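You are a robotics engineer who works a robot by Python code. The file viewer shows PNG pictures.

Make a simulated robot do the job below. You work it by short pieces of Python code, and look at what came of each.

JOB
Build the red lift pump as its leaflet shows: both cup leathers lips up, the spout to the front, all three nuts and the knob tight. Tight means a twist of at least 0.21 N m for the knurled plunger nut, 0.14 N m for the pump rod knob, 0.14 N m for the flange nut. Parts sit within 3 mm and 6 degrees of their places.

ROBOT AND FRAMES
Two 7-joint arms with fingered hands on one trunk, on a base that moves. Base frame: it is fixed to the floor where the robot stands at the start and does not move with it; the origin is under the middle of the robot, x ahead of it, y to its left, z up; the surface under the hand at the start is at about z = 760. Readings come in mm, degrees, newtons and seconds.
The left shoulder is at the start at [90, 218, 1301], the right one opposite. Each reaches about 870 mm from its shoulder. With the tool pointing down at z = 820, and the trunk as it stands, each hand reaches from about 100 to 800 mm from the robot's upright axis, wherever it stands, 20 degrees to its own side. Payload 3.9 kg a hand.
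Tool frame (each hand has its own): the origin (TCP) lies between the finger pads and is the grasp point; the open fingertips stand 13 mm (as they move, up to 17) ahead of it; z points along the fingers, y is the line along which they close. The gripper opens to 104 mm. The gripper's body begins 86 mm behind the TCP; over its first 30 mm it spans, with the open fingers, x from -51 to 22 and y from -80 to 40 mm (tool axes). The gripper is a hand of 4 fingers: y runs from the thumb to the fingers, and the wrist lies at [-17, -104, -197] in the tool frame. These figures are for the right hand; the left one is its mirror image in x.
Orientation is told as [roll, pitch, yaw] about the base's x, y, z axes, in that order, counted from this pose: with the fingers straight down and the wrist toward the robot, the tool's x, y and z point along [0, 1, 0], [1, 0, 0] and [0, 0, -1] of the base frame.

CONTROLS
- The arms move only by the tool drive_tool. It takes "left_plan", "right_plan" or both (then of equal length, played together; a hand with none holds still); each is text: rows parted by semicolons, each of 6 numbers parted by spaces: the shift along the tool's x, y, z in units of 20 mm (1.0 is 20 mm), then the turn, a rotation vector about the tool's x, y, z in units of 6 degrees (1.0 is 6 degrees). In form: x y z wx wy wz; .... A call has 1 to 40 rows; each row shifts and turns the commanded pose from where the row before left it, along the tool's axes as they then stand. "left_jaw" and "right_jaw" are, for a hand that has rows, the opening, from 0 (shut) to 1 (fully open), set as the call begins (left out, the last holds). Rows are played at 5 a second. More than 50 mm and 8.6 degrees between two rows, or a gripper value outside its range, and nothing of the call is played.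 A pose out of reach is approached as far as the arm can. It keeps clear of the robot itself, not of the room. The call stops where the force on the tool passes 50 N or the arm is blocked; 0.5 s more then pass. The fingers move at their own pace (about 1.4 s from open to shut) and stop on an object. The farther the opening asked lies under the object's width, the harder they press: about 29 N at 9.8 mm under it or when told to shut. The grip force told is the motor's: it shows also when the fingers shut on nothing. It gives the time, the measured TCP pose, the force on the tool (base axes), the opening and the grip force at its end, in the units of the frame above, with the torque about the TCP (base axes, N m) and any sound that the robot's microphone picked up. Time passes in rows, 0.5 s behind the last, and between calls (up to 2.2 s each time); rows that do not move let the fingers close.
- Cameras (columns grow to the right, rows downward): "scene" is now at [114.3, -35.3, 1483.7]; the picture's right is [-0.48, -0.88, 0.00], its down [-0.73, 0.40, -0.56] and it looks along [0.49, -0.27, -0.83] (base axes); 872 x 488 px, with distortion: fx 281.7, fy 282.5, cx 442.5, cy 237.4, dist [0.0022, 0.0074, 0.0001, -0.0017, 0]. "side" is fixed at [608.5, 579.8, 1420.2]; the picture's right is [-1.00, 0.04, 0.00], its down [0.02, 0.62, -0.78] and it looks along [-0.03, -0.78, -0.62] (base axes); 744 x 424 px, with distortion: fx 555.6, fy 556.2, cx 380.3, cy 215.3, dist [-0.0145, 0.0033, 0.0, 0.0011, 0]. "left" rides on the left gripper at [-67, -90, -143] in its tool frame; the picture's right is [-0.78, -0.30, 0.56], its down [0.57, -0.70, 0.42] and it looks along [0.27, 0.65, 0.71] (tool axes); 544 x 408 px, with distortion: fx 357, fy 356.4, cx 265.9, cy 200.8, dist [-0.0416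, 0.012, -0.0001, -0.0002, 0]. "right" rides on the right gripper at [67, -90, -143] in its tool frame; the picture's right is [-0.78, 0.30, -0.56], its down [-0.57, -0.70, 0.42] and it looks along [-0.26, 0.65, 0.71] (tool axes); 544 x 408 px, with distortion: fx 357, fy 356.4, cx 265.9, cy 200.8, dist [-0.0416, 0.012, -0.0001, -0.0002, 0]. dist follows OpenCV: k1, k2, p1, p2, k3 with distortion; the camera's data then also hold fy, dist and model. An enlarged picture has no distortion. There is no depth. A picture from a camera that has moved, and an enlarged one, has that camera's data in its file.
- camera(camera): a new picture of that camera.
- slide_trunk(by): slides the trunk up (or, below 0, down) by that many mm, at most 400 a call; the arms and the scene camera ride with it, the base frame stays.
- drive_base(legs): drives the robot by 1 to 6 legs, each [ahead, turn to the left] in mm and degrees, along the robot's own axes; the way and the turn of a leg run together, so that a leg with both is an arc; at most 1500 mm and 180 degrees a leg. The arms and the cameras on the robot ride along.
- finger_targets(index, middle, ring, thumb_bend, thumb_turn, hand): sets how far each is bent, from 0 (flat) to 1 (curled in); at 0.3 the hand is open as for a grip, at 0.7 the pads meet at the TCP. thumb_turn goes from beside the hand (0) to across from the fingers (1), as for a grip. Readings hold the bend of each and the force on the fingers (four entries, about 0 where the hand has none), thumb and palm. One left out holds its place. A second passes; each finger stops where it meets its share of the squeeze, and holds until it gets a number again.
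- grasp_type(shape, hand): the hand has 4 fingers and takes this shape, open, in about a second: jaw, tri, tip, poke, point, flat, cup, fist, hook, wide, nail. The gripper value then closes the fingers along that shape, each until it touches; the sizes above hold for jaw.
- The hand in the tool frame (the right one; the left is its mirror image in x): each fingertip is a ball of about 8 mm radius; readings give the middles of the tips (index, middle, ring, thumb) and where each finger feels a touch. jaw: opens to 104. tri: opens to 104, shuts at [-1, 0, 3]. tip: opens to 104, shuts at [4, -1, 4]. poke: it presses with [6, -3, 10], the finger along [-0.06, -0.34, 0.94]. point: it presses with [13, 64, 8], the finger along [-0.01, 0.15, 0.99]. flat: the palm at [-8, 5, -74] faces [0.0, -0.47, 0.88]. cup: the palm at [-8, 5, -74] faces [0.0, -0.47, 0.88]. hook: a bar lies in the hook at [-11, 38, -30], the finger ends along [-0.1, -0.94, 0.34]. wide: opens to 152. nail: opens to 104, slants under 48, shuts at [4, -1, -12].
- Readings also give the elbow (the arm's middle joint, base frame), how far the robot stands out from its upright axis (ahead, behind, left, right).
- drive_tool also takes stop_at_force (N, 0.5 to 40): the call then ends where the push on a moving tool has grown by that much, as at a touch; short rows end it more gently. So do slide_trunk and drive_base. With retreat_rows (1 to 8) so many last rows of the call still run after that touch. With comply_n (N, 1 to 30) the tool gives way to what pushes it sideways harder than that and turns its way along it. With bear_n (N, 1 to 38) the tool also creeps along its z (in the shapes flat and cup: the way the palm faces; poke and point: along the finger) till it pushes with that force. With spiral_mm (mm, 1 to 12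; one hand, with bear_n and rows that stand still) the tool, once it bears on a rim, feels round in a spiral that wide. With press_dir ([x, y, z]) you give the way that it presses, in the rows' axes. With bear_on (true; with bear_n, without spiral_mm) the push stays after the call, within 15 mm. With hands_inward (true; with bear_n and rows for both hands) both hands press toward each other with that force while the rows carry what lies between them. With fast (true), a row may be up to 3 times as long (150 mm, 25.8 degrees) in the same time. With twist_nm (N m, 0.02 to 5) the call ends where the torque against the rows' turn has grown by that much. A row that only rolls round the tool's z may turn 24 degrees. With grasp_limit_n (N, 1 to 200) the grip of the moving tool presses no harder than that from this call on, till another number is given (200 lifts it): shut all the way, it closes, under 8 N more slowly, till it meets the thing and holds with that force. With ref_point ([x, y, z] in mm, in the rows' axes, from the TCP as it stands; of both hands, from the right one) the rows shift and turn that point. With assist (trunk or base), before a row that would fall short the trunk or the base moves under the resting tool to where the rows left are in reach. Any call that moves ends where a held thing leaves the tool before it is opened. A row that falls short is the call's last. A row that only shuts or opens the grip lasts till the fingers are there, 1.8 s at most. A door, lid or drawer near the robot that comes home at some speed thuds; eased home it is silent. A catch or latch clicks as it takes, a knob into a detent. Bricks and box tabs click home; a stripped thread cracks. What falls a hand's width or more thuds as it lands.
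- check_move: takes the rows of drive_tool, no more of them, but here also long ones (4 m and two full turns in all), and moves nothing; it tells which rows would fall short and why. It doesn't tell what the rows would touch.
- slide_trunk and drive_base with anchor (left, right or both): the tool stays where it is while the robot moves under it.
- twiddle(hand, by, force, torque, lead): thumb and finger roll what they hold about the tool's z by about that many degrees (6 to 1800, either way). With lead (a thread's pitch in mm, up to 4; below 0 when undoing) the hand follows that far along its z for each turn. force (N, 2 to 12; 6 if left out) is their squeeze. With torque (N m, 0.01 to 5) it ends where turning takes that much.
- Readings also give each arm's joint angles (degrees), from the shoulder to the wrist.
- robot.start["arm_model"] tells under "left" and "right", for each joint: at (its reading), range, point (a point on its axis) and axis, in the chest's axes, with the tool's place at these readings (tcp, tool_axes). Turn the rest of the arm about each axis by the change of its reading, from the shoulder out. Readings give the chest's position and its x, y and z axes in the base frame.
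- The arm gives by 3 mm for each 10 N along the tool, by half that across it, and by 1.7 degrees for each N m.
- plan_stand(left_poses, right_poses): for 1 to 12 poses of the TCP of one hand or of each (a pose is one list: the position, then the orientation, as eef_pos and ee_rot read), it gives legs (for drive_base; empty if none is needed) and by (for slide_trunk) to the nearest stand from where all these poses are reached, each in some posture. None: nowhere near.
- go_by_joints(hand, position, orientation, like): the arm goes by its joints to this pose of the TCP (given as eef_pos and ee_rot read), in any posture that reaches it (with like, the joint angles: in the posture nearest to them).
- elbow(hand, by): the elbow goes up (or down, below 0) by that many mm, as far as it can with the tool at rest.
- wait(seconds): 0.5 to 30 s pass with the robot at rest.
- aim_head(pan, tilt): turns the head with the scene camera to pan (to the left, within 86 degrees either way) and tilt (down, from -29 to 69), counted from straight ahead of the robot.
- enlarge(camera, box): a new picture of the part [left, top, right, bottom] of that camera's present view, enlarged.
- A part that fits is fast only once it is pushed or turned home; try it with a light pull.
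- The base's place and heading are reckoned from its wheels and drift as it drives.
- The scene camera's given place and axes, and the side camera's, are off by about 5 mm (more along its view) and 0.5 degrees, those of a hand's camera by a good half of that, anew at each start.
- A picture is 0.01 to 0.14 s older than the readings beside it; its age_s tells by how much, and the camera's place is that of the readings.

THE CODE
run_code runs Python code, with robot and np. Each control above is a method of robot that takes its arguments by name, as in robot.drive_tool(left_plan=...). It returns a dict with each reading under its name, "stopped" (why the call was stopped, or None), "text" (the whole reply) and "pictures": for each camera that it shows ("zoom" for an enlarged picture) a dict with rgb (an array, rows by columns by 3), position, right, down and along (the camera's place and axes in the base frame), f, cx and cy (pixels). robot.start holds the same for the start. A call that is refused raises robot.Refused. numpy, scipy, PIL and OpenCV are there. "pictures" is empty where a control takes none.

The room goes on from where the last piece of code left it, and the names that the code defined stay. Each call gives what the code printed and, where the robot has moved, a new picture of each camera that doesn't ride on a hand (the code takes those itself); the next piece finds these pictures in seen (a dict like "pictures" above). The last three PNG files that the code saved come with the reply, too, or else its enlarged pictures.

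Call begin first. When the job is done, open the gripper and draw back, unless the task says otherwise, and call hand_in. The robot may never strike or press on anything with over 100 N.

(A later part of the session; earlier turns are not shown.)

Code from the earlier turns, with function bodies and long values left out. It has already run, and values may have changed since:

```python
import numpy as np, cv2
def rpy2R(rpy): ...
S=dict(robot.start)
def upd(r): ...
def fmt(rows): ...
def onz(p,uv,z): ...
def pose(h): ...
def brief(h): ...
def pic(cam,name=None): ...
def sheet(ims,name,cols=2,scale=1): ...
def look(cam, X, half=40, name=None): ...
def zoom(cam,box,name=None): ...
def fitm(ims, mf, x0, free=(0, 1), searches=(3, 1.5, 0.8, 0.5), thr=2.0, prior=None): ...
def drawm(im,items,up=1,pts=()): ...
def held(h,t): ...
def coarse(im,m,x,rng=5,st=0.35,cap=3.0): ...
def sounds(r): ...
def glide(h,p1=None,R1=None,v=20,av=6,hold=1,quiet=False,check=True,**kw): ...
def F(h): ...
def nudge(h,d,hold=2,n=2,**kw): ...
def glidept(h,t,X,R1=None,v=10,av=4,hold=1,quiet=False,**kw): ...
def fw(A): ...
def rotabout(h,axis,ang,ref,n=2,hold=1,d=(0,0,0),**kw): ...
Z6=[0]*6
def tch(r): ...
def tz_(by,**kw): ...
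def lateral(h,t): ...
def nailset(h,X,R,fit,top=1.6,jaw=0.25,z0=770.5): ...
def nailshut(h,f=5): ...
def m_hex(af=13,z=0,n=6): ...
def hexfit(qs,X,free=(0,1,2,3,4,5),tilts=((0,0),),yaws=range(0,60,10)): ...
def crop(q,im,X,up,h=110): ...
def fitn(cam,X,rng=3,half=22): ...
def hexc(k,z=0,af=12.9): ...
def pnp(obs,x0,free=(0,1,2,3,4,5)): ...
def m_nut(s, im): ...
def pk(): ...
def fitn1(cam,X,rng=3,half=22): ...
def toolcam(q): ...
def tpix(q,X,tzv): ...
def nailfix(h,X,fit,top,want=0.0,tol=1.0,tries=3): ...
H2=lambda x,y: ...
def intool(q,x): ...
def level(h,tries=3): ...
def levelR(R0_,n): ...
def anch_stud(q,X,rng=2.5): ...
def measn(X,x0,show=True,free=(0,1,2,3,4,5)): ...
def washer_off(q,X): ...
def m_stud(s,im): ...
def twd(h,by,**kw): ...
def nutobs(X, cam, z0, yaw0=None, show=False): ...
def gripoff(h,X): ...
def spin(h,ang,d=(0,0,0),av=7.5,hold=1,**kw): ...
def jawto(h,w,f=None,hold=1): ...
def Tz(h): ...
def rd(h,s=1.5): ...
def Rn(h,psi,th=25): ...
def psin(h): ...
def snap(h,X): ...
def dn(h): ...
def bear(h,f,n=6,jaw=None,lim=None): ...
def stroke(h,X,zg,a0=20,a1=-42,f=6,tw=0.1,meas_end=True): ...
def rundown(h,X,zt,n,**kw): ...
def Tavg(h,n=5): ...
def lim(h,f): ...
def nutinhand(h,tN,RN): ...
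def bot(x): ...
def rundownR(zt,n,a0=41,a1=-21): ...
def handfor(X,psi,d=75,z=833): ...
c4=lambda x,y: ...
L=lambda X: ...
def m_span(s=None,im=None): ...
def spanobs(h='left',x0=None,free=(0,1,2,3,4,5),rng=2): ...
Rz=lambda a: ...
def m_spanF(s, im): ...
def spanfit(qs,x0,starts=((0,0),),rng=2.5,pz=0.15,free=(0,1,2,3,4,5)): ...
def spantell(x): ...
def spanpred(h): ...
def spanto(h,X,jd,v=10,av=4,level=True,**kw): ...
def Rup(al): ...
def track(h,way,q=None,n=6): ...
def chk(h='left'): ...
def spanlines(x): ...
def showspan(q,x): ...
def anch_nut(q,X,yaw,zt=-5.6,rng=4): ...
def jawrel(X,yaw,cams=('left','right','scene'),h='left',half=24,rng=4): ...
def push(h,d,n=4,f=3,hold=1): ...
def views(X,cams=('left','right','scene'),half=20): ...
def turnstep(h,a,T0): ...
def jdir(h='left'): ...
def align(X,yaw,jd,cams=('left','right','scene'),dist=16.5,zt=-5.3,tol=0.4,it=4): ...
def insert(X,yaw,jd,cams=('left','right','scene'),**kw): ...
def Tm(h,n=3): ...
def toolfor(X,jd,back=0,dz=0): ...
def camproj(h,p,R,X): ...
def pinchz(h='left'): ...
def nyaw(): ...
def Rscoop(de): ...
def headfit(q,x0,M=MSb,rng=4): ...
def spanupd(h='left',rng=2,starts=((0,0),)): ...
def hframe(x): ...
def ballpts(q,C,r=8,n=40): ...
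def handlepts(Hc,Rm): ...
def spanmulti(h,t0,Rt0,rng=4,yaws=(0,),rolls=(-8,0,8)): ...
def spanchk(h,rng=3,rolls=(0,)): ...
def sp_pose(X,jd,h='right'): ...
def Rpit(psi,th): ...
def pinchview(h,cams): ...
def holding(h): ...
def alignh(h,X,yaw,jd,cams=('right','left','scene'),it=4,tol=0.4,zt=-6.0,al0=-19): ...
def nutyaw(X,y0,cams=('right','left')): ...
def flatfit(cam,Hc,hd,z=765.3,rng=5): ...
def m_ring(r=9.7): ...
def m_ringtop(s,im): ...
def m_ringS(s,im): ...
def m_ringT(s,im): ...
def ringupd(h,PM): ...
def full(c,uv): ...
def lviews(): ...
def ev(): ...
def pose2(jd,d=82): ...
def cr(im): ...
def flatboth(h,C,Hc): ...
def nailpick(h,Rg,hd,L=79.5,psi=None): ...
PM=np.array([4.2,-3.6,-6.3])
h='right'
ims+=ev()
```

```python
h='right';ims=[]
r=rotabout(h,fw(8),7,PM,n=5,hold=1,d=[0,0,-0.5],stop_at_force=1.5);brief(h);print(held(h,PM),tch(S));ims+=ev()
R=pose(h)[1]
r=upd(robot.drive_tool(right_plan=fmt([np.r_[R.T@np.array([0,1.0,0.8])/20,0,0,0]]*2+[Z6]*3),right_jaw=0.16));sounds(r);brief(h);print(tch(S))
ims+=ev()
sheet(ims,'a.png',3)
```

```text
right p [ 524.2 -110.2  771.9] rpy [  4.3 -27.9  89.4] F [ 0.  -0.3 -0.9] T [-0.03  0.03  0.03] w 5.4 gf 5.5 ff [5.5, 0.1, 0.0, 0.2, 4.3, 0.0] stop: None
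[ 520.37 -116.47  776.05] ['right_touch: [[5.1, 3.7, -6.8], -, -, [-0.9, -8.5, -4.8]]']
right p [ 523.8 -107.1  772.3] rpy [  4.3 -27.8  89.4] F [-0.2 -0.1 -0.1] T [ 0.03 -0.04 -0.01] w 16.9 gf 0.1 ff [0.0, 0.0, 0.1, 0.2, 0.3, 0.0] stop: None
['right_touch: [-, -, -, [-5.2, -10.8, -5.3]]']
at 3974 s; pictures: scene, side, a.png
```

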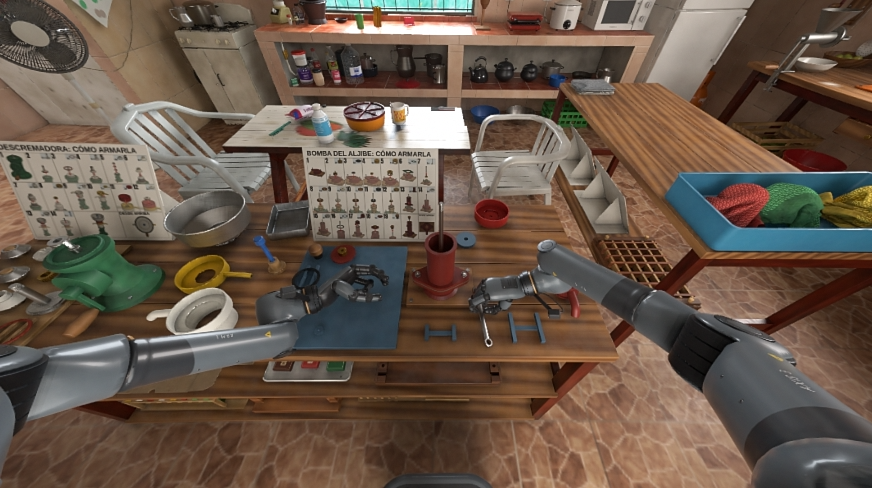

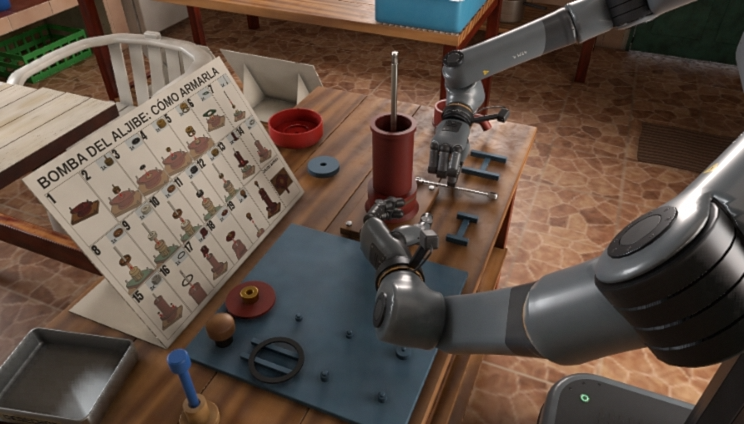

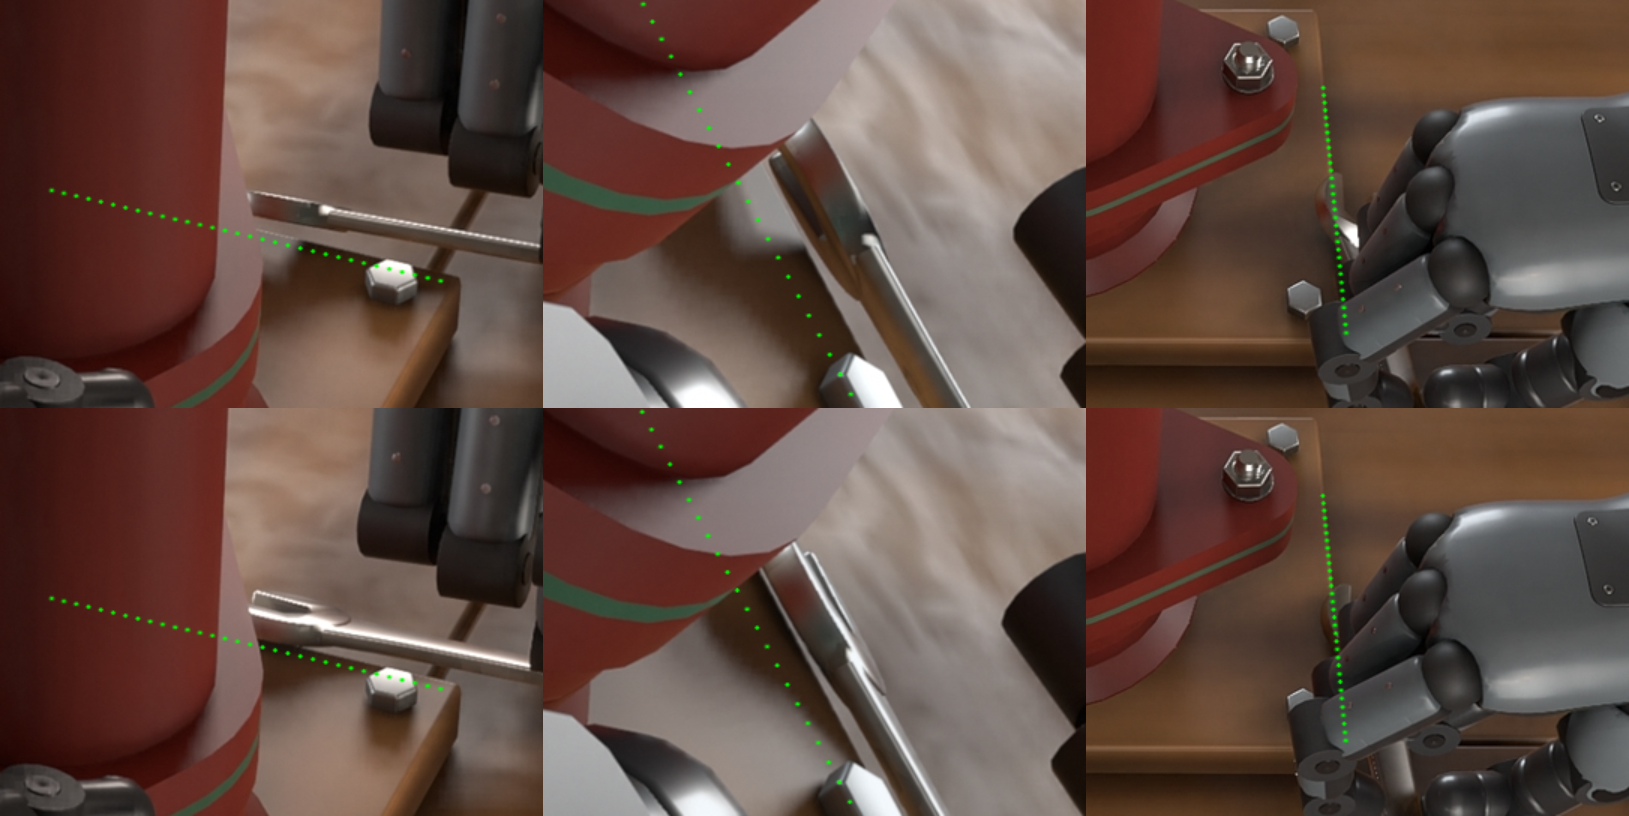

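```python
h='right';R=pose(h)[1]
r=upd(robot.drive_tool(right_plan=fmt([np.r_[R.T@np.array([0,0,0.6])/20,0,0,0]]*2+[Z6]*3),right_jaw=0.25));sounds(r);brief(h);print(tch(S))
ims=ev()
if not tch(S) or '-, -, -, -' in tch(S)[0]:
    p,R=pose(h);glide(h,p+[0,-4,25],v=5);ims+=ev()
sheet(ims,'a.png',3)
```

```text
right p [ 524.2 -107.9  774.6] rpy [  4.3 -27.8  89.4] F [ 0.   0.  -0.4] T [-0.02  0.01 -0.03] w 26.9 gf 0.0 ff [0.0, 0.1, 0.1, 0.0, 0.0, 0.0] stop: None
[]
right p [ 525.2 -111.5  797.6] rpy [  4.3 -27.8  89.4] F [-0.3 -0.  -0.3] T [ 0.   -0.01  0.02] w 26.5 gf 0.1 ff [0.0, 0.0, 0.0, 0.0, 0.0, 0.0] stop: None
at 3978 s; pictures: scene, side, a.png
```

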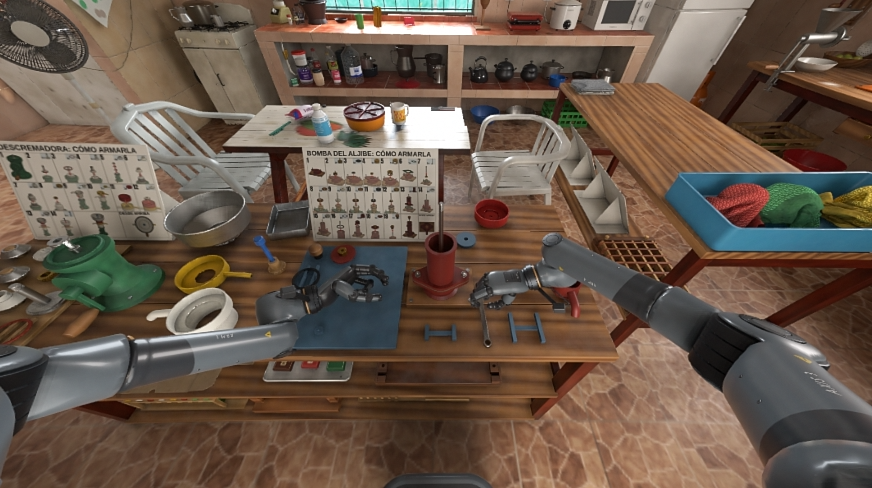

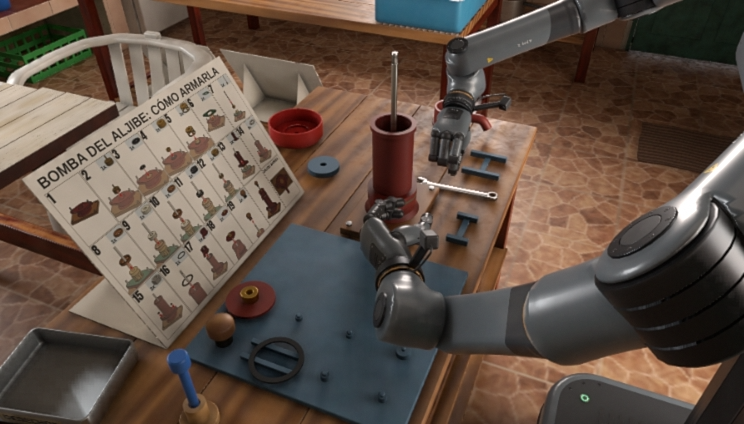

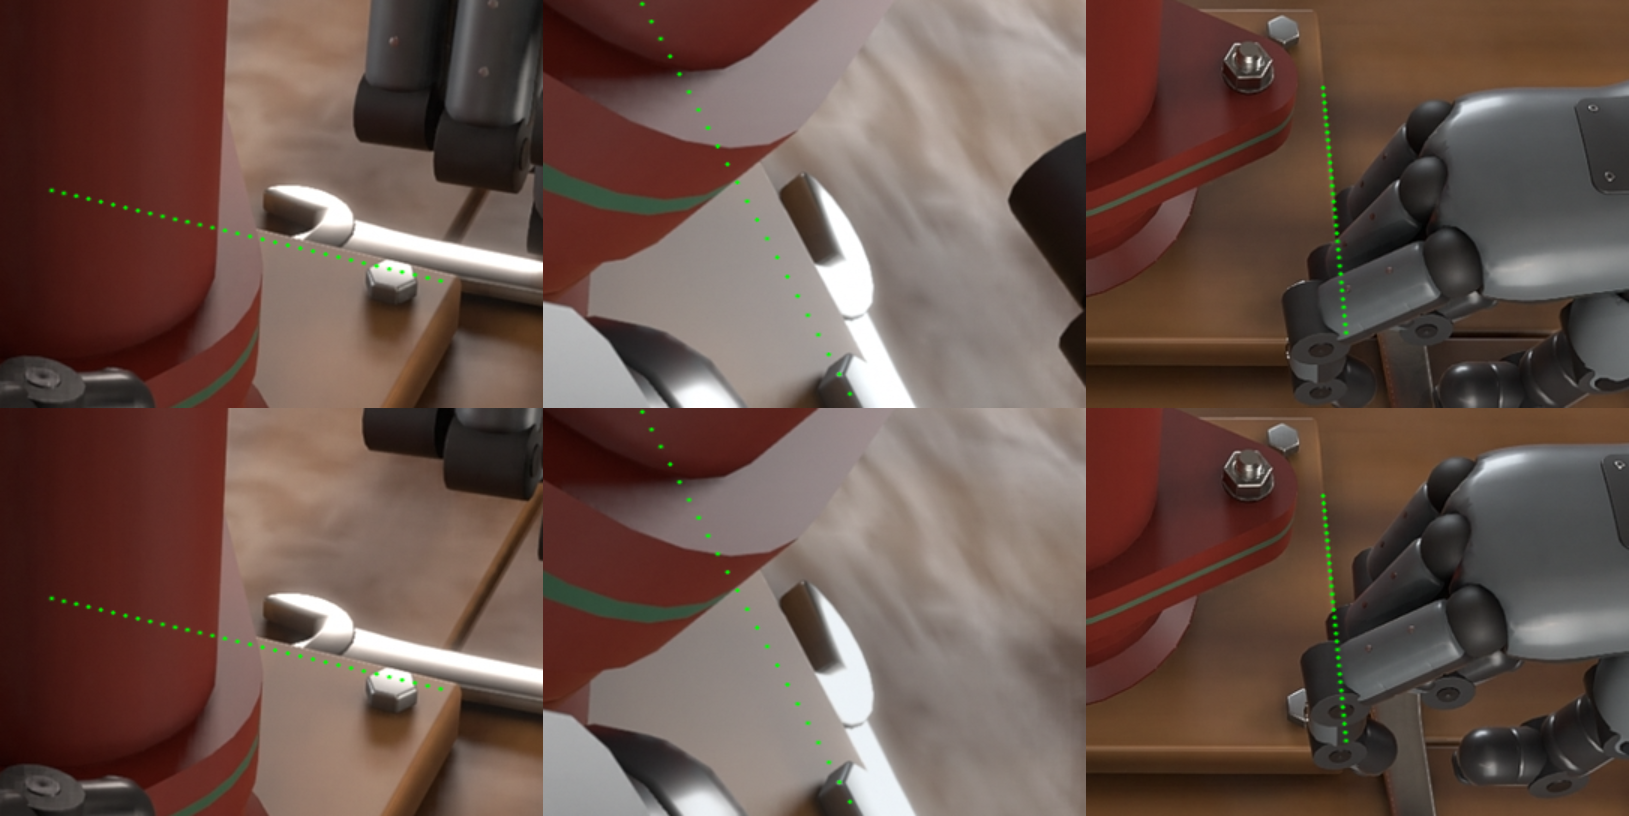

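```python
h='right'
glide(h,[500,-120,810],[0,0,90],v=8,av=4,quiet=True);glide(h,[470,-122,822],[0,0,95],v=8,av=3,quiet=True)
Rg,Hc,ims=flatboth(h,np.array([441,-121,769.5]),np.array([591,-118,766.]))
s=look('scene',[480,-229,773],50);ims.append(cr(s['rgb']))
sheet(ims,'a.png',3)
```

```text
ring [ 440.3 -124.   769.5] 36 0.27
  head [ 591.1 -119.1  766. ] handle dir 1.8 37 0.03
length 150.97685359346644
at 3982 s; pictures: scene, side, a.png
```

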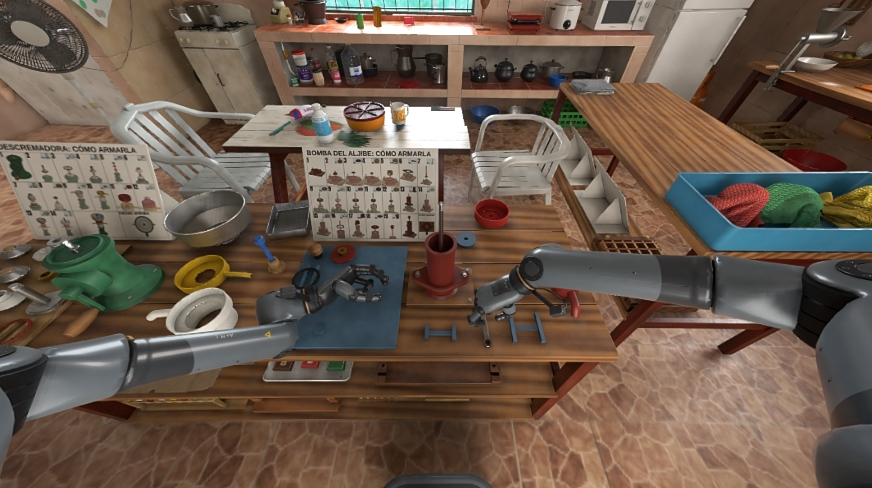

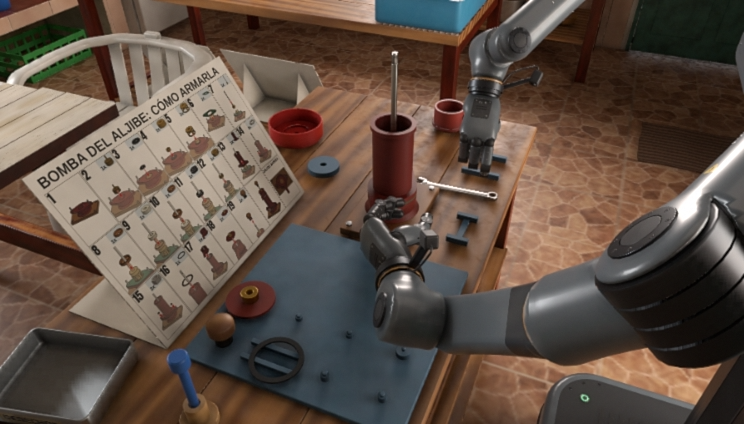

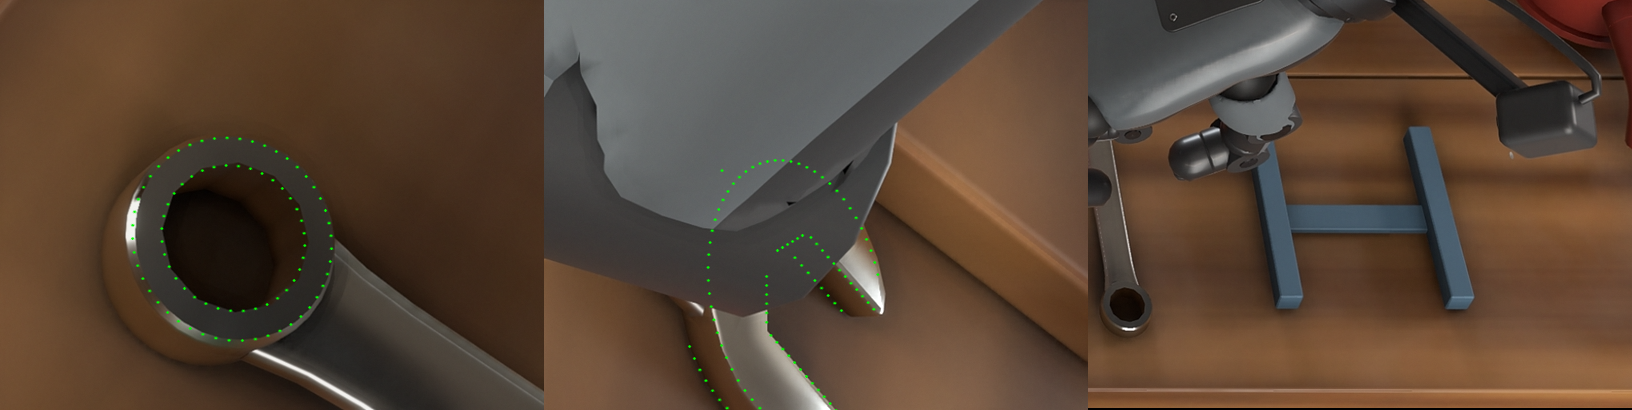

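```python
h='right';ims=[]
print([onz(s,(u-1088+164,v+39),773).round(1) for u,v in ((1277,297),(1302,297),(1447,297),(1474,297))],onz(s,(1350-1088+164,390+39),760))
G,im=nailpick(h,Rg,1.8,L=78.5,psi=80.1)
tz_(20);print(tch(S),held(h,PM))
p,R=pose(h);z=max(held(h,PM)[2],783)
glidept(h,PM,[497,-172,z],Rz(-45)@R,v=6,av=3);print(tch(S),S['right_finger forces'])
if holding(h):
    glidept(h,PM,[455,-229,z],Rz(-91)@R,v=6,av=3);print(tch(S),S['right_finger forces'])
G=held(h,PM)
sheet([cr(look('scene',G,70)['rgb']),pic(h)['rgb'],cr(look('side',G,70)['rgb']),look('left',G,70)['rgb']],'a.png',2)
```

```text
[array([ 439.3, -186. ,  773. ]), array([ 439.3, -196.5,  773. ]), array([ 439.3, -257.4,  773. ]), array([ 439.3, -268.7,  773. ])] [ 405.88 -212.58  760.  ]
  at [ 519.6 -120.   780.3] F [-0.7  0.3  0.8] [57.5, 54.2, -87.8, 92.3, 104.8, -29.2, -49.3] 
  at [ 517.4 -121.4  767. ] F [ 0.2 -0.5 -0.2] [56.0, 52.8, -87.4, 90.2, 105.0, -29.0, -51.0] 
['right_touch: [[11.5, 15.9, -4.1], -, -, [6.0, -16.7, -3.6]]'] [ 518.84 -120.22  759.09] [ 518.74 -121.54  760.  ]
right p [ 523.4 -119.4  755.6] rpy [-0.1 -0.1 80.3] F [0.9 2.  2.9] T [-0.01 -0.01  0.03] w 8.0 gf 6.0 ff [3.4, 0.2, 0.1, 0.0, 2.1, 0.0] stop: None
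   ['right_touch: [[7.2, 4.2, -6.8], -, -, [3.0, -10.5, -8.4]]'] [[8.3, 8.0, -10.5], [-10.8, -2.9, -45.8], [-30.0, -7.7, -54.7], [0.4, -15.9, -13.3]]
['right_touch: [[7.5, 2.8, -9.3], -, -, [1.4, -10.5, -9.3]]'] [4.7, 0.1, 0.0, 0.1, 4.8, 0.0]
['right_touch: [[5.2, 1.2, -8.0], -, -, [3.0, -10.8, -5.1]]'] [ 518.12 -124.71  779.7 ]
  at [ 497.4 -172.   783.9] F [-0.7  0.  -0.2] [23.8, 58.6, -67.0, 103.2, 24.5, -28.7, 37.1] 
['right_touch: [[6.3, 2.9, -6.2], -, -, [4.3, -10.4, -3.6]]'] [4.9, 0.0, 0.1, 0.0, 4.4, 0.1]
  at [ 454.2 -229.1  783.5] F [-0.4 -0.2 -1.9] [-1.3, 49.8, -47.3, 109.9, -6.0, -56.3, 76.0] 
['right_touch: [[3.9, 2.7, -7.2], -, -, [2.8, -9.4, -4.4]]'] [5.0, 0.0, 0.0, 0.1, 4.5, 0.0]
at 4002 s; pictures: scene, side, a.png
```

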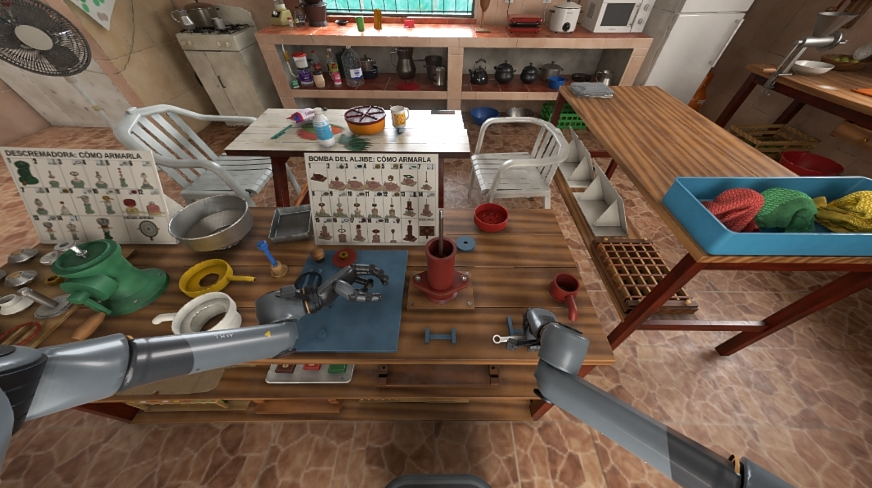

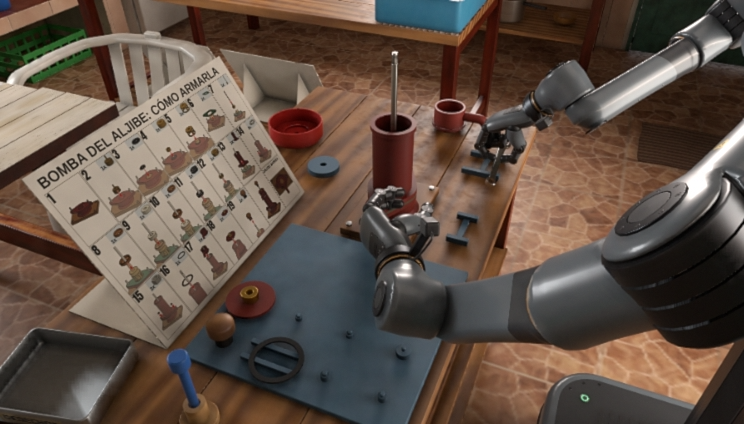

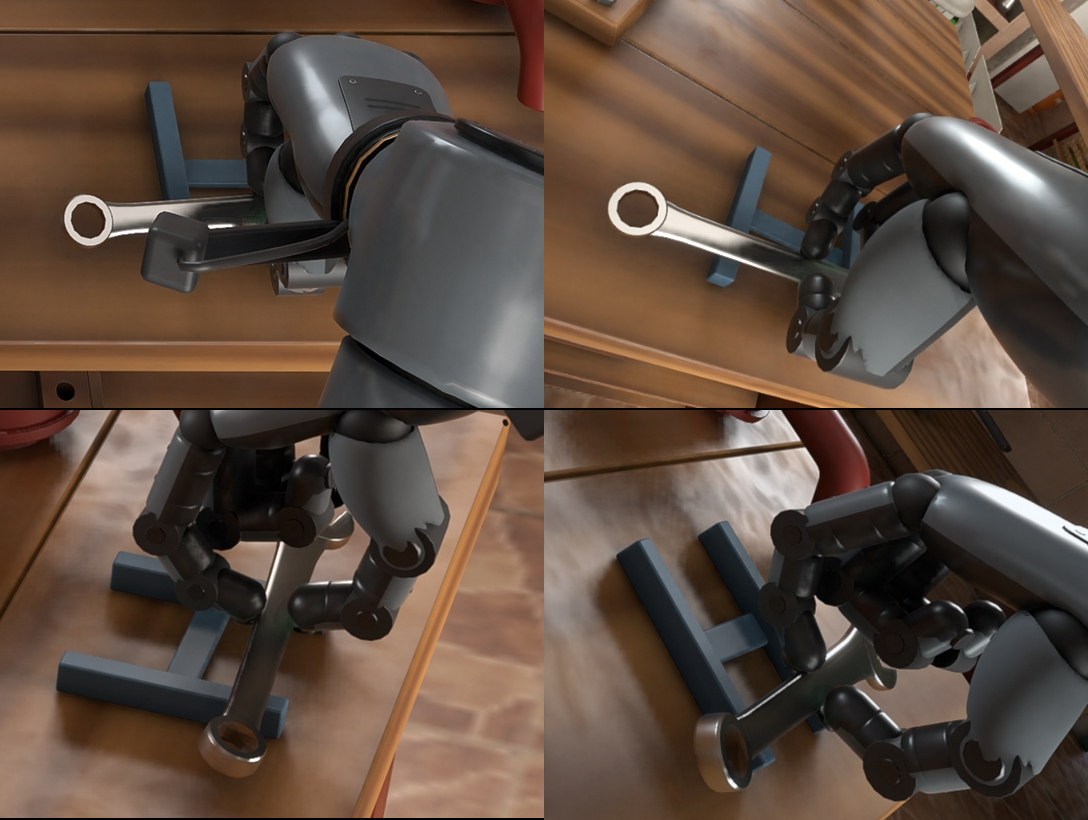

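```python
h='right';ims=[]
r=push(h,[-2,0,-9],n=9,f=1.2);print(held(h,PM),tch(S),S['right_finger forces'])
G=held(h,PM)
qa=look(h,G+[0,78,2],22);x0=coarse(qa,m_ringT(0,qa),np.r_[G[0],G[1]+78,780.5,0,0,0],10)
xr,n,m=fitm([qa],m_ringT(0,qa),x0,searches=(1.2,.8,.5));print('ring',xr[:3].round(1),n,m)
qr=look(h,[445,-192,773],22)
sheet([drawm(qa,[(m_ringT(0,qa),xr)]),qr['rgb'],cr(look('side',G,50)['rgb']),look('left',G,60)['rgb']],'a.png',2)
```

```text
right p [ 455.8 -233.4  770.2] rpy [ -0.   -0.1 -10.5] F [ 0.2 -0.5 -0.7] T [ 0.01 -0.03  0.01] w 5.9 gf 5.2 ff [6.8, 0.0, 0.0, 0.1, 4.9, 0.0] stop: stopped in row 10 (right hand): the force on the tool changed by as much as was asked; the commanded pose now lies on the row's line, as far along as the tool got
[ 453.04 -228.59  776.49] ['right_touch: [[6.2, 3.7, -7.9], -, -, [4.7, -9.9, -4.7]]'] [6.8, 0.0, 0.0, 0.1, 4.9, 0.0]
ring [ 447.1 -148.2  780.5] 43 0.13
at 4005 s; pictures: scene, side, a.png
```

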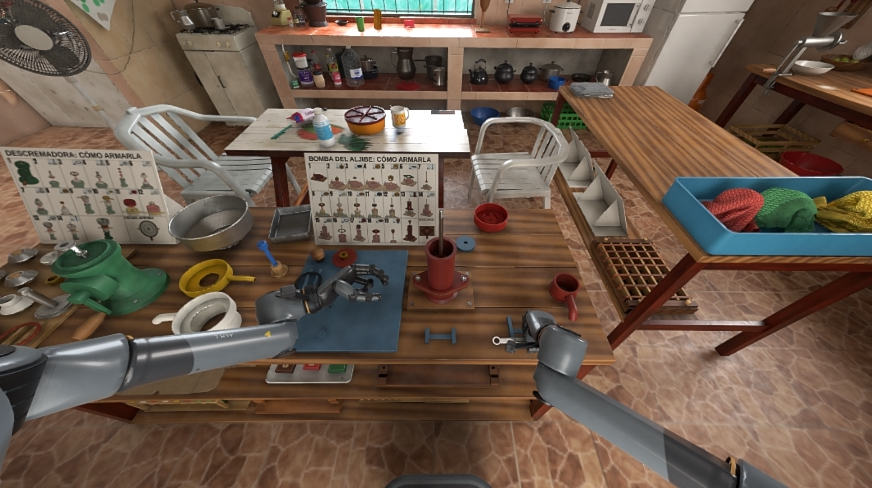

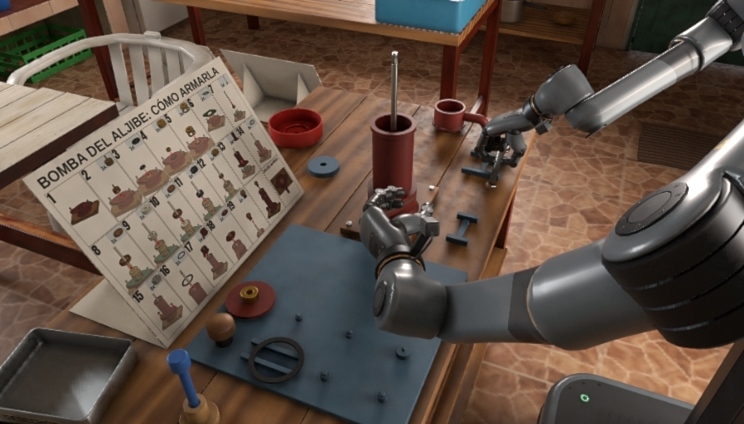

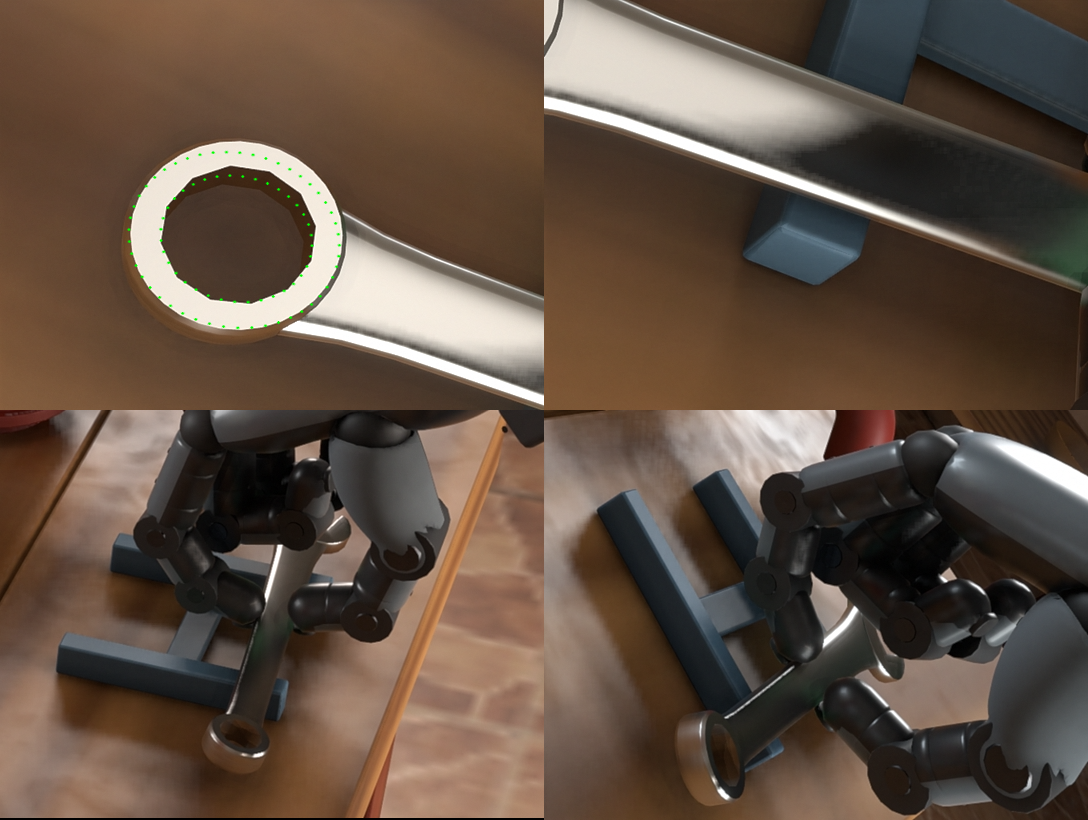

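```python
h='right';ims=[]
r=rotabout(h,[0,0,1],-4,PM,n=4,hold=1,d=[-4,0,0]);print(held(h,PM),tch(S),S['right_finger forces'])
jawto(h,0.24,5,hold=3);print(tch(S))
p,R=pose(h);glide(h,p+[0,0,25],v=6,quiet=True)
glide(h,[470,-160,830],[0,0,0],v=10,av=3)
r=upd(robot.grasp_type(shape='tri',hand=h));jawto(h,0.21,4,hold=3);print(S['right_fingertips'],S['right_gripper_width'])
s=look('scene',[448,-229,775],60)
sheet([cr(s['rgb']),pic(h)['rgb'],cr(look('side',[448,-229,775],50)['rgb'])],'a.png',3)
```

```text
[ 449.74 -227.09  774.51] ['right_touch: [[6.6, 3.2, -8.3], -, -, [3.5, -11.1, -4.6]]'] [6.9, 0.0, 0.1, 0.0, 5.1, 0.0]
[]
right p [ 471.4 -159.9  829.2] rpy [ 0.1  0.1 -0.5] F [-0.1  0.5 -1.3] T [ 0.02  0.01 -0.02] w 25.5 gf 0.0 ff [0.0, 0.1, 0.0, 0.0, 0.1, 0.0] stop: None
[[8.1, 18.9, 4.4], [-10.8, 18.7, 3.9], [-29.5, -7.4, -53.7], [0.3, -18.7, 2.3]] 21.9
at 4015 s; pictures: scene, side, a.png
```

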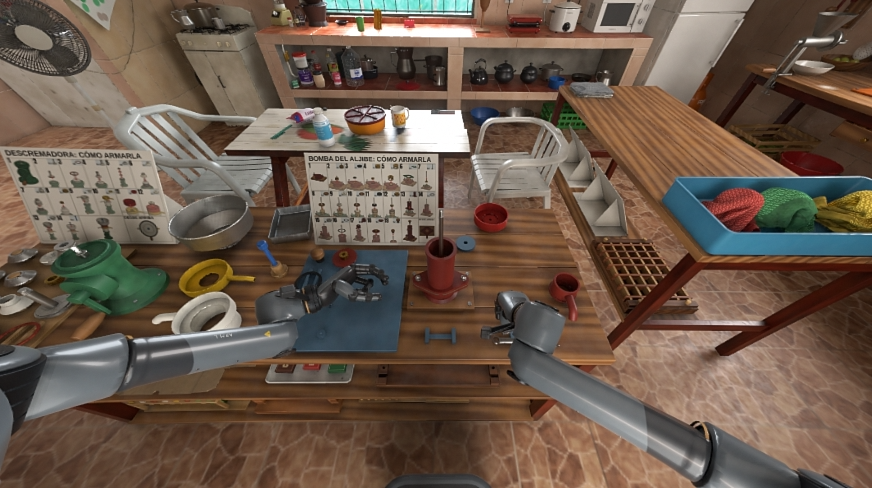

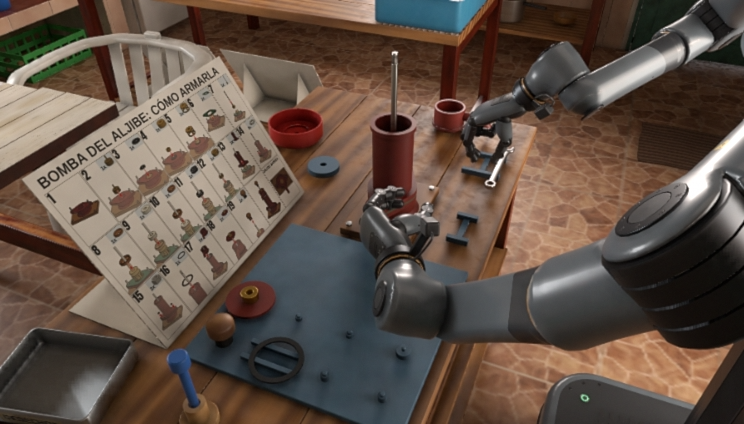

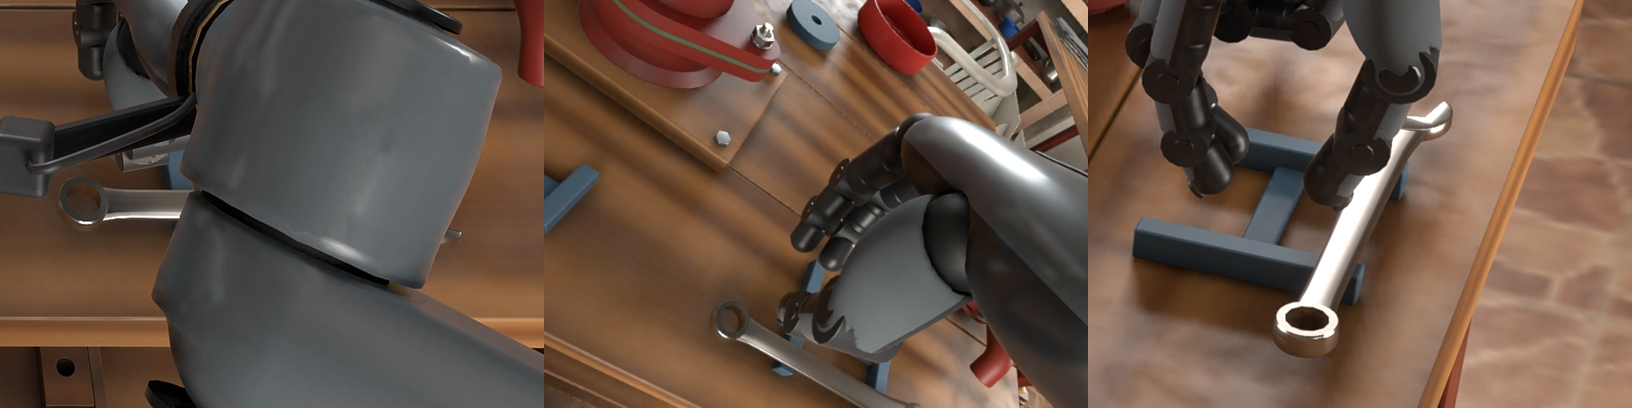

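```python
h='right'
glide(h,[480,-175,830],[0,0,0],v=10,av=3,quiet=True)
q1=look(h,[445,-192,773],26);q2=look(h,[445,-263,773],30);qa=look(h,[448,-148,780],22)
x0=coarse(qa,m_ringT(0,qa)*[.97,.97,1,1,1,1],np.r_[448,-148,779.6,0,0,0],8);xr,n,m=fitm([qa],m_ringT(0,qa)*[.97,.97,1,1,1,1],x0,searches=(1.2,.8,.5));print('ring',xr[:3].round(1),n,m)
def ulines(us,z,v0,v1): return np.array([[u,v,z,0,1,0] for u in us for v in np.arange(v0,v1,2.)],float)
sheet([drawm(q1,[(ulines([440,445,450],773,-205,-180),np.zeros(6)),(ulines([440,455],777.4,-230,-160),np.zeros(6))]),drawm(q2,[(ulines([440,445,450],773,-275,-250),np.zeros(6)),(ulines([440,455],777.4,-290,-230),np.zeros(6))]),drawm(qa,[(m_ringT(0,qa),xr)])],'a.png',3)
```

```text
ring [ 450.3 -147.7  779.6] 46 0.18
at 4016 s; pictures: scene, side, a.png
```

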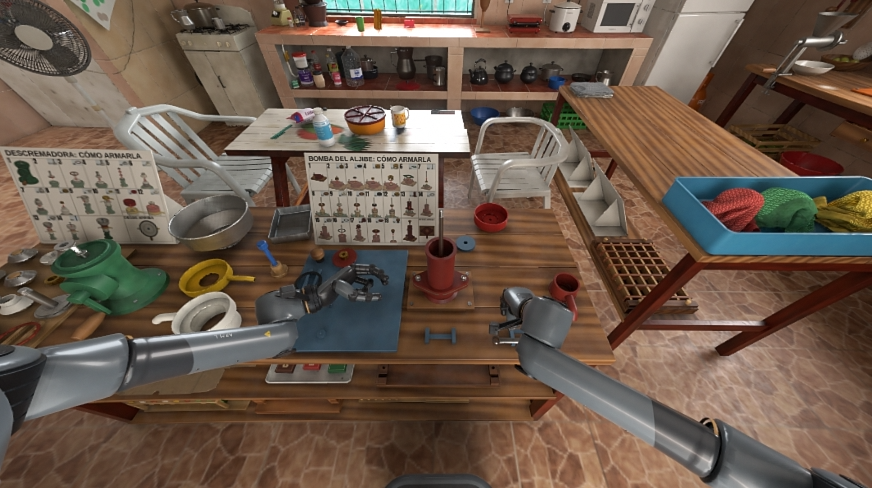

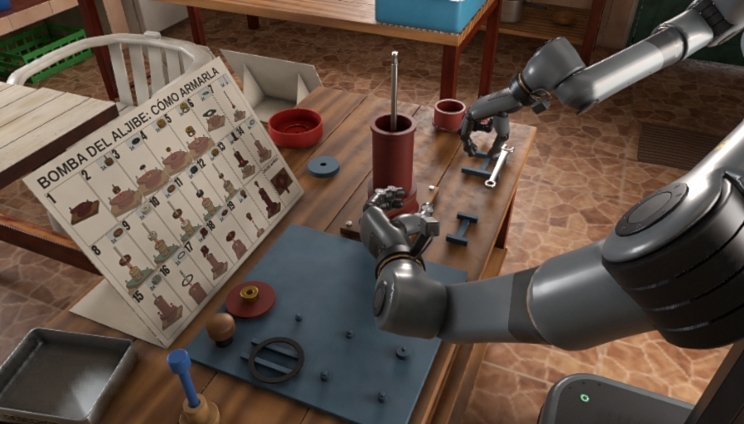

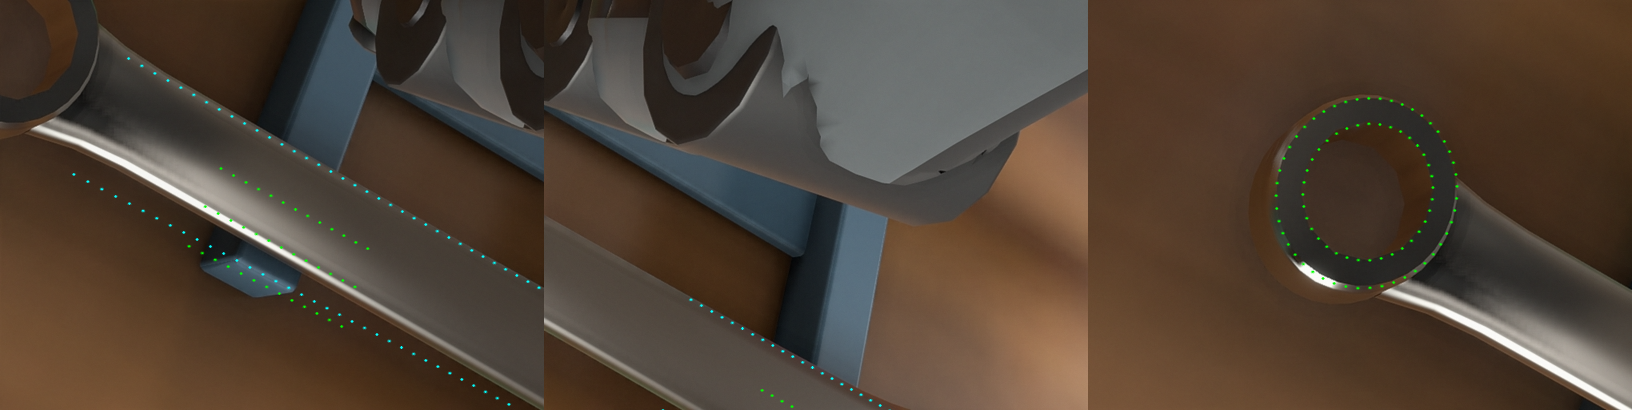

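```python
h='right';PP=np.array([447.0,-219,775.])
glide(h,[PP[0],PP[1],800],[0,-1.5*0,0],v=10,av=3,quiet=True);glide(h,[PP[0],PP[1],790],v=4)
p,R=pose(h);r=push(h,[PP[0]-p[0],PP[1]-p[1],-19],n=14,f=2);print(tch(r),S['right_fingertips'])
def rv(): return [cr(look('side',[442,-219,772],24)['rgb']),look('left',[442,-219,772],30)['rgb'],zoom(h,[100,170,340,350])['rgb']]
sheet(rv(),'a.png',3)
```

```text
right p [ 446.3 -218.4  789.9] rpy [-0.1  0.   0.2] F [ 0.8 -0.2  0.1] T [-0.03  0.02  0.02] w 22.3 gf 0.1 ff [0.1, 0.1, 0.0, 0.0, 0.0, 0.0] stop: None
right p [ 445.5 -219.3  773.2] rpy [-0.1  0.   0.2] F [-0.3 -0.   0.7] T [-0.02  0.04  0.02] w 22.4 gf 0.2 ff [0.1, 0.0, 0.0, 0.1, 0.4, 0.0] stop: stopped in row 15 (right hand): the force on the tool changed by as much as was asked; the commanded pose now lies on the row's line, as far along as the tool got
['right_touch: [-, -, -, [4.2, -22.9, 13.7]]'] [[8.1, 18.9, 4.4], [-10.8, 18.7, 3.9], [-29.5, -7.4, -53.7], [-0.2, -19.4, 3.1]]
at 4023 s; pictures: scene, side, a.png
```

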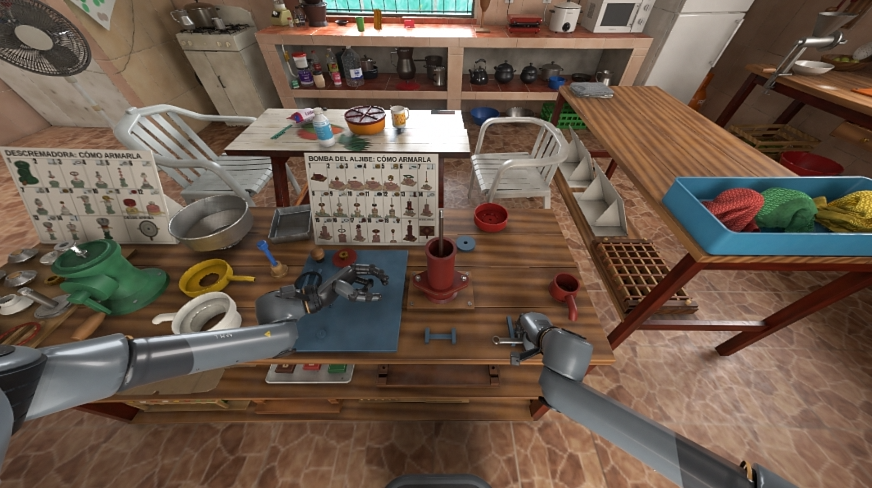

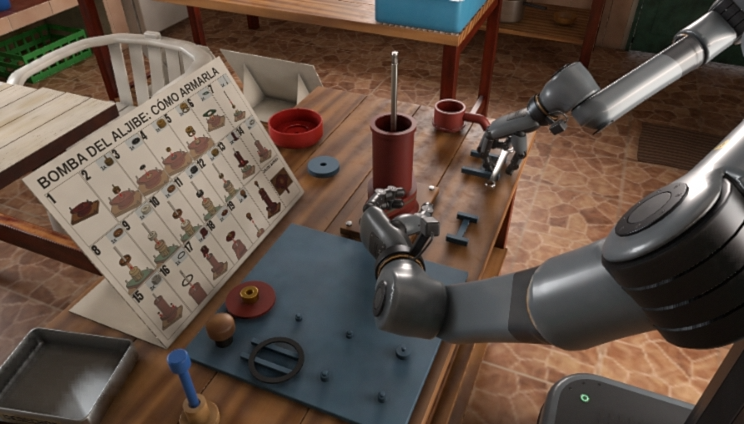

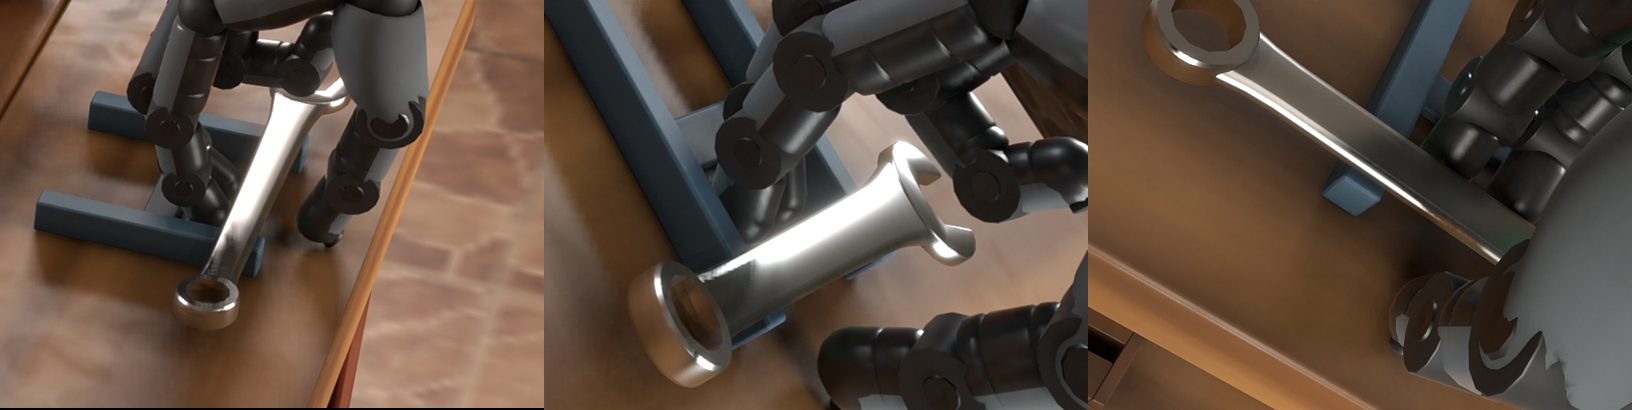

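```python
h='right';ims=[]
tz_(1.2)
jawto(h,0.16,4,hold=3);brief(h);print(tch(S),S['right_fingertips']);ims+=rv()
nudge(h,[-3,0,0],n=6);brief(h);print(tch(S));ims+=rv()
sheet(ims,'a.png',3)
```

```text
right p [ 446.7 -218.6  773.7] rpy [-0.1  0.   0.2] F [-0.1 -0.   1. ] T [-0.01  0.03 -0.02] w 16.8 gf 0.0 ff [0.0, 0.3, 0.0, 0.0, 0.0, 0.0] stop: None
[] [[7.6, 17.3, 4.4], [-11.0, 16.7, 4.6], [-29.5, -7.4, -53.7], [-0.3, -16.5, 3.0]]
right p [ 443.  -218.4  774.9] rpy [-0.1  0.   0.2] F [-0.4 -1.1  0.1] T [ 0.02  0.01 -0.01] w 16.9 gf 0.1 ff [0.0, 0.2, 0.0, 0.1, 0.1, 0.0] stop: None
[]
at 4027 s; pictures: scene, side, a.png
```

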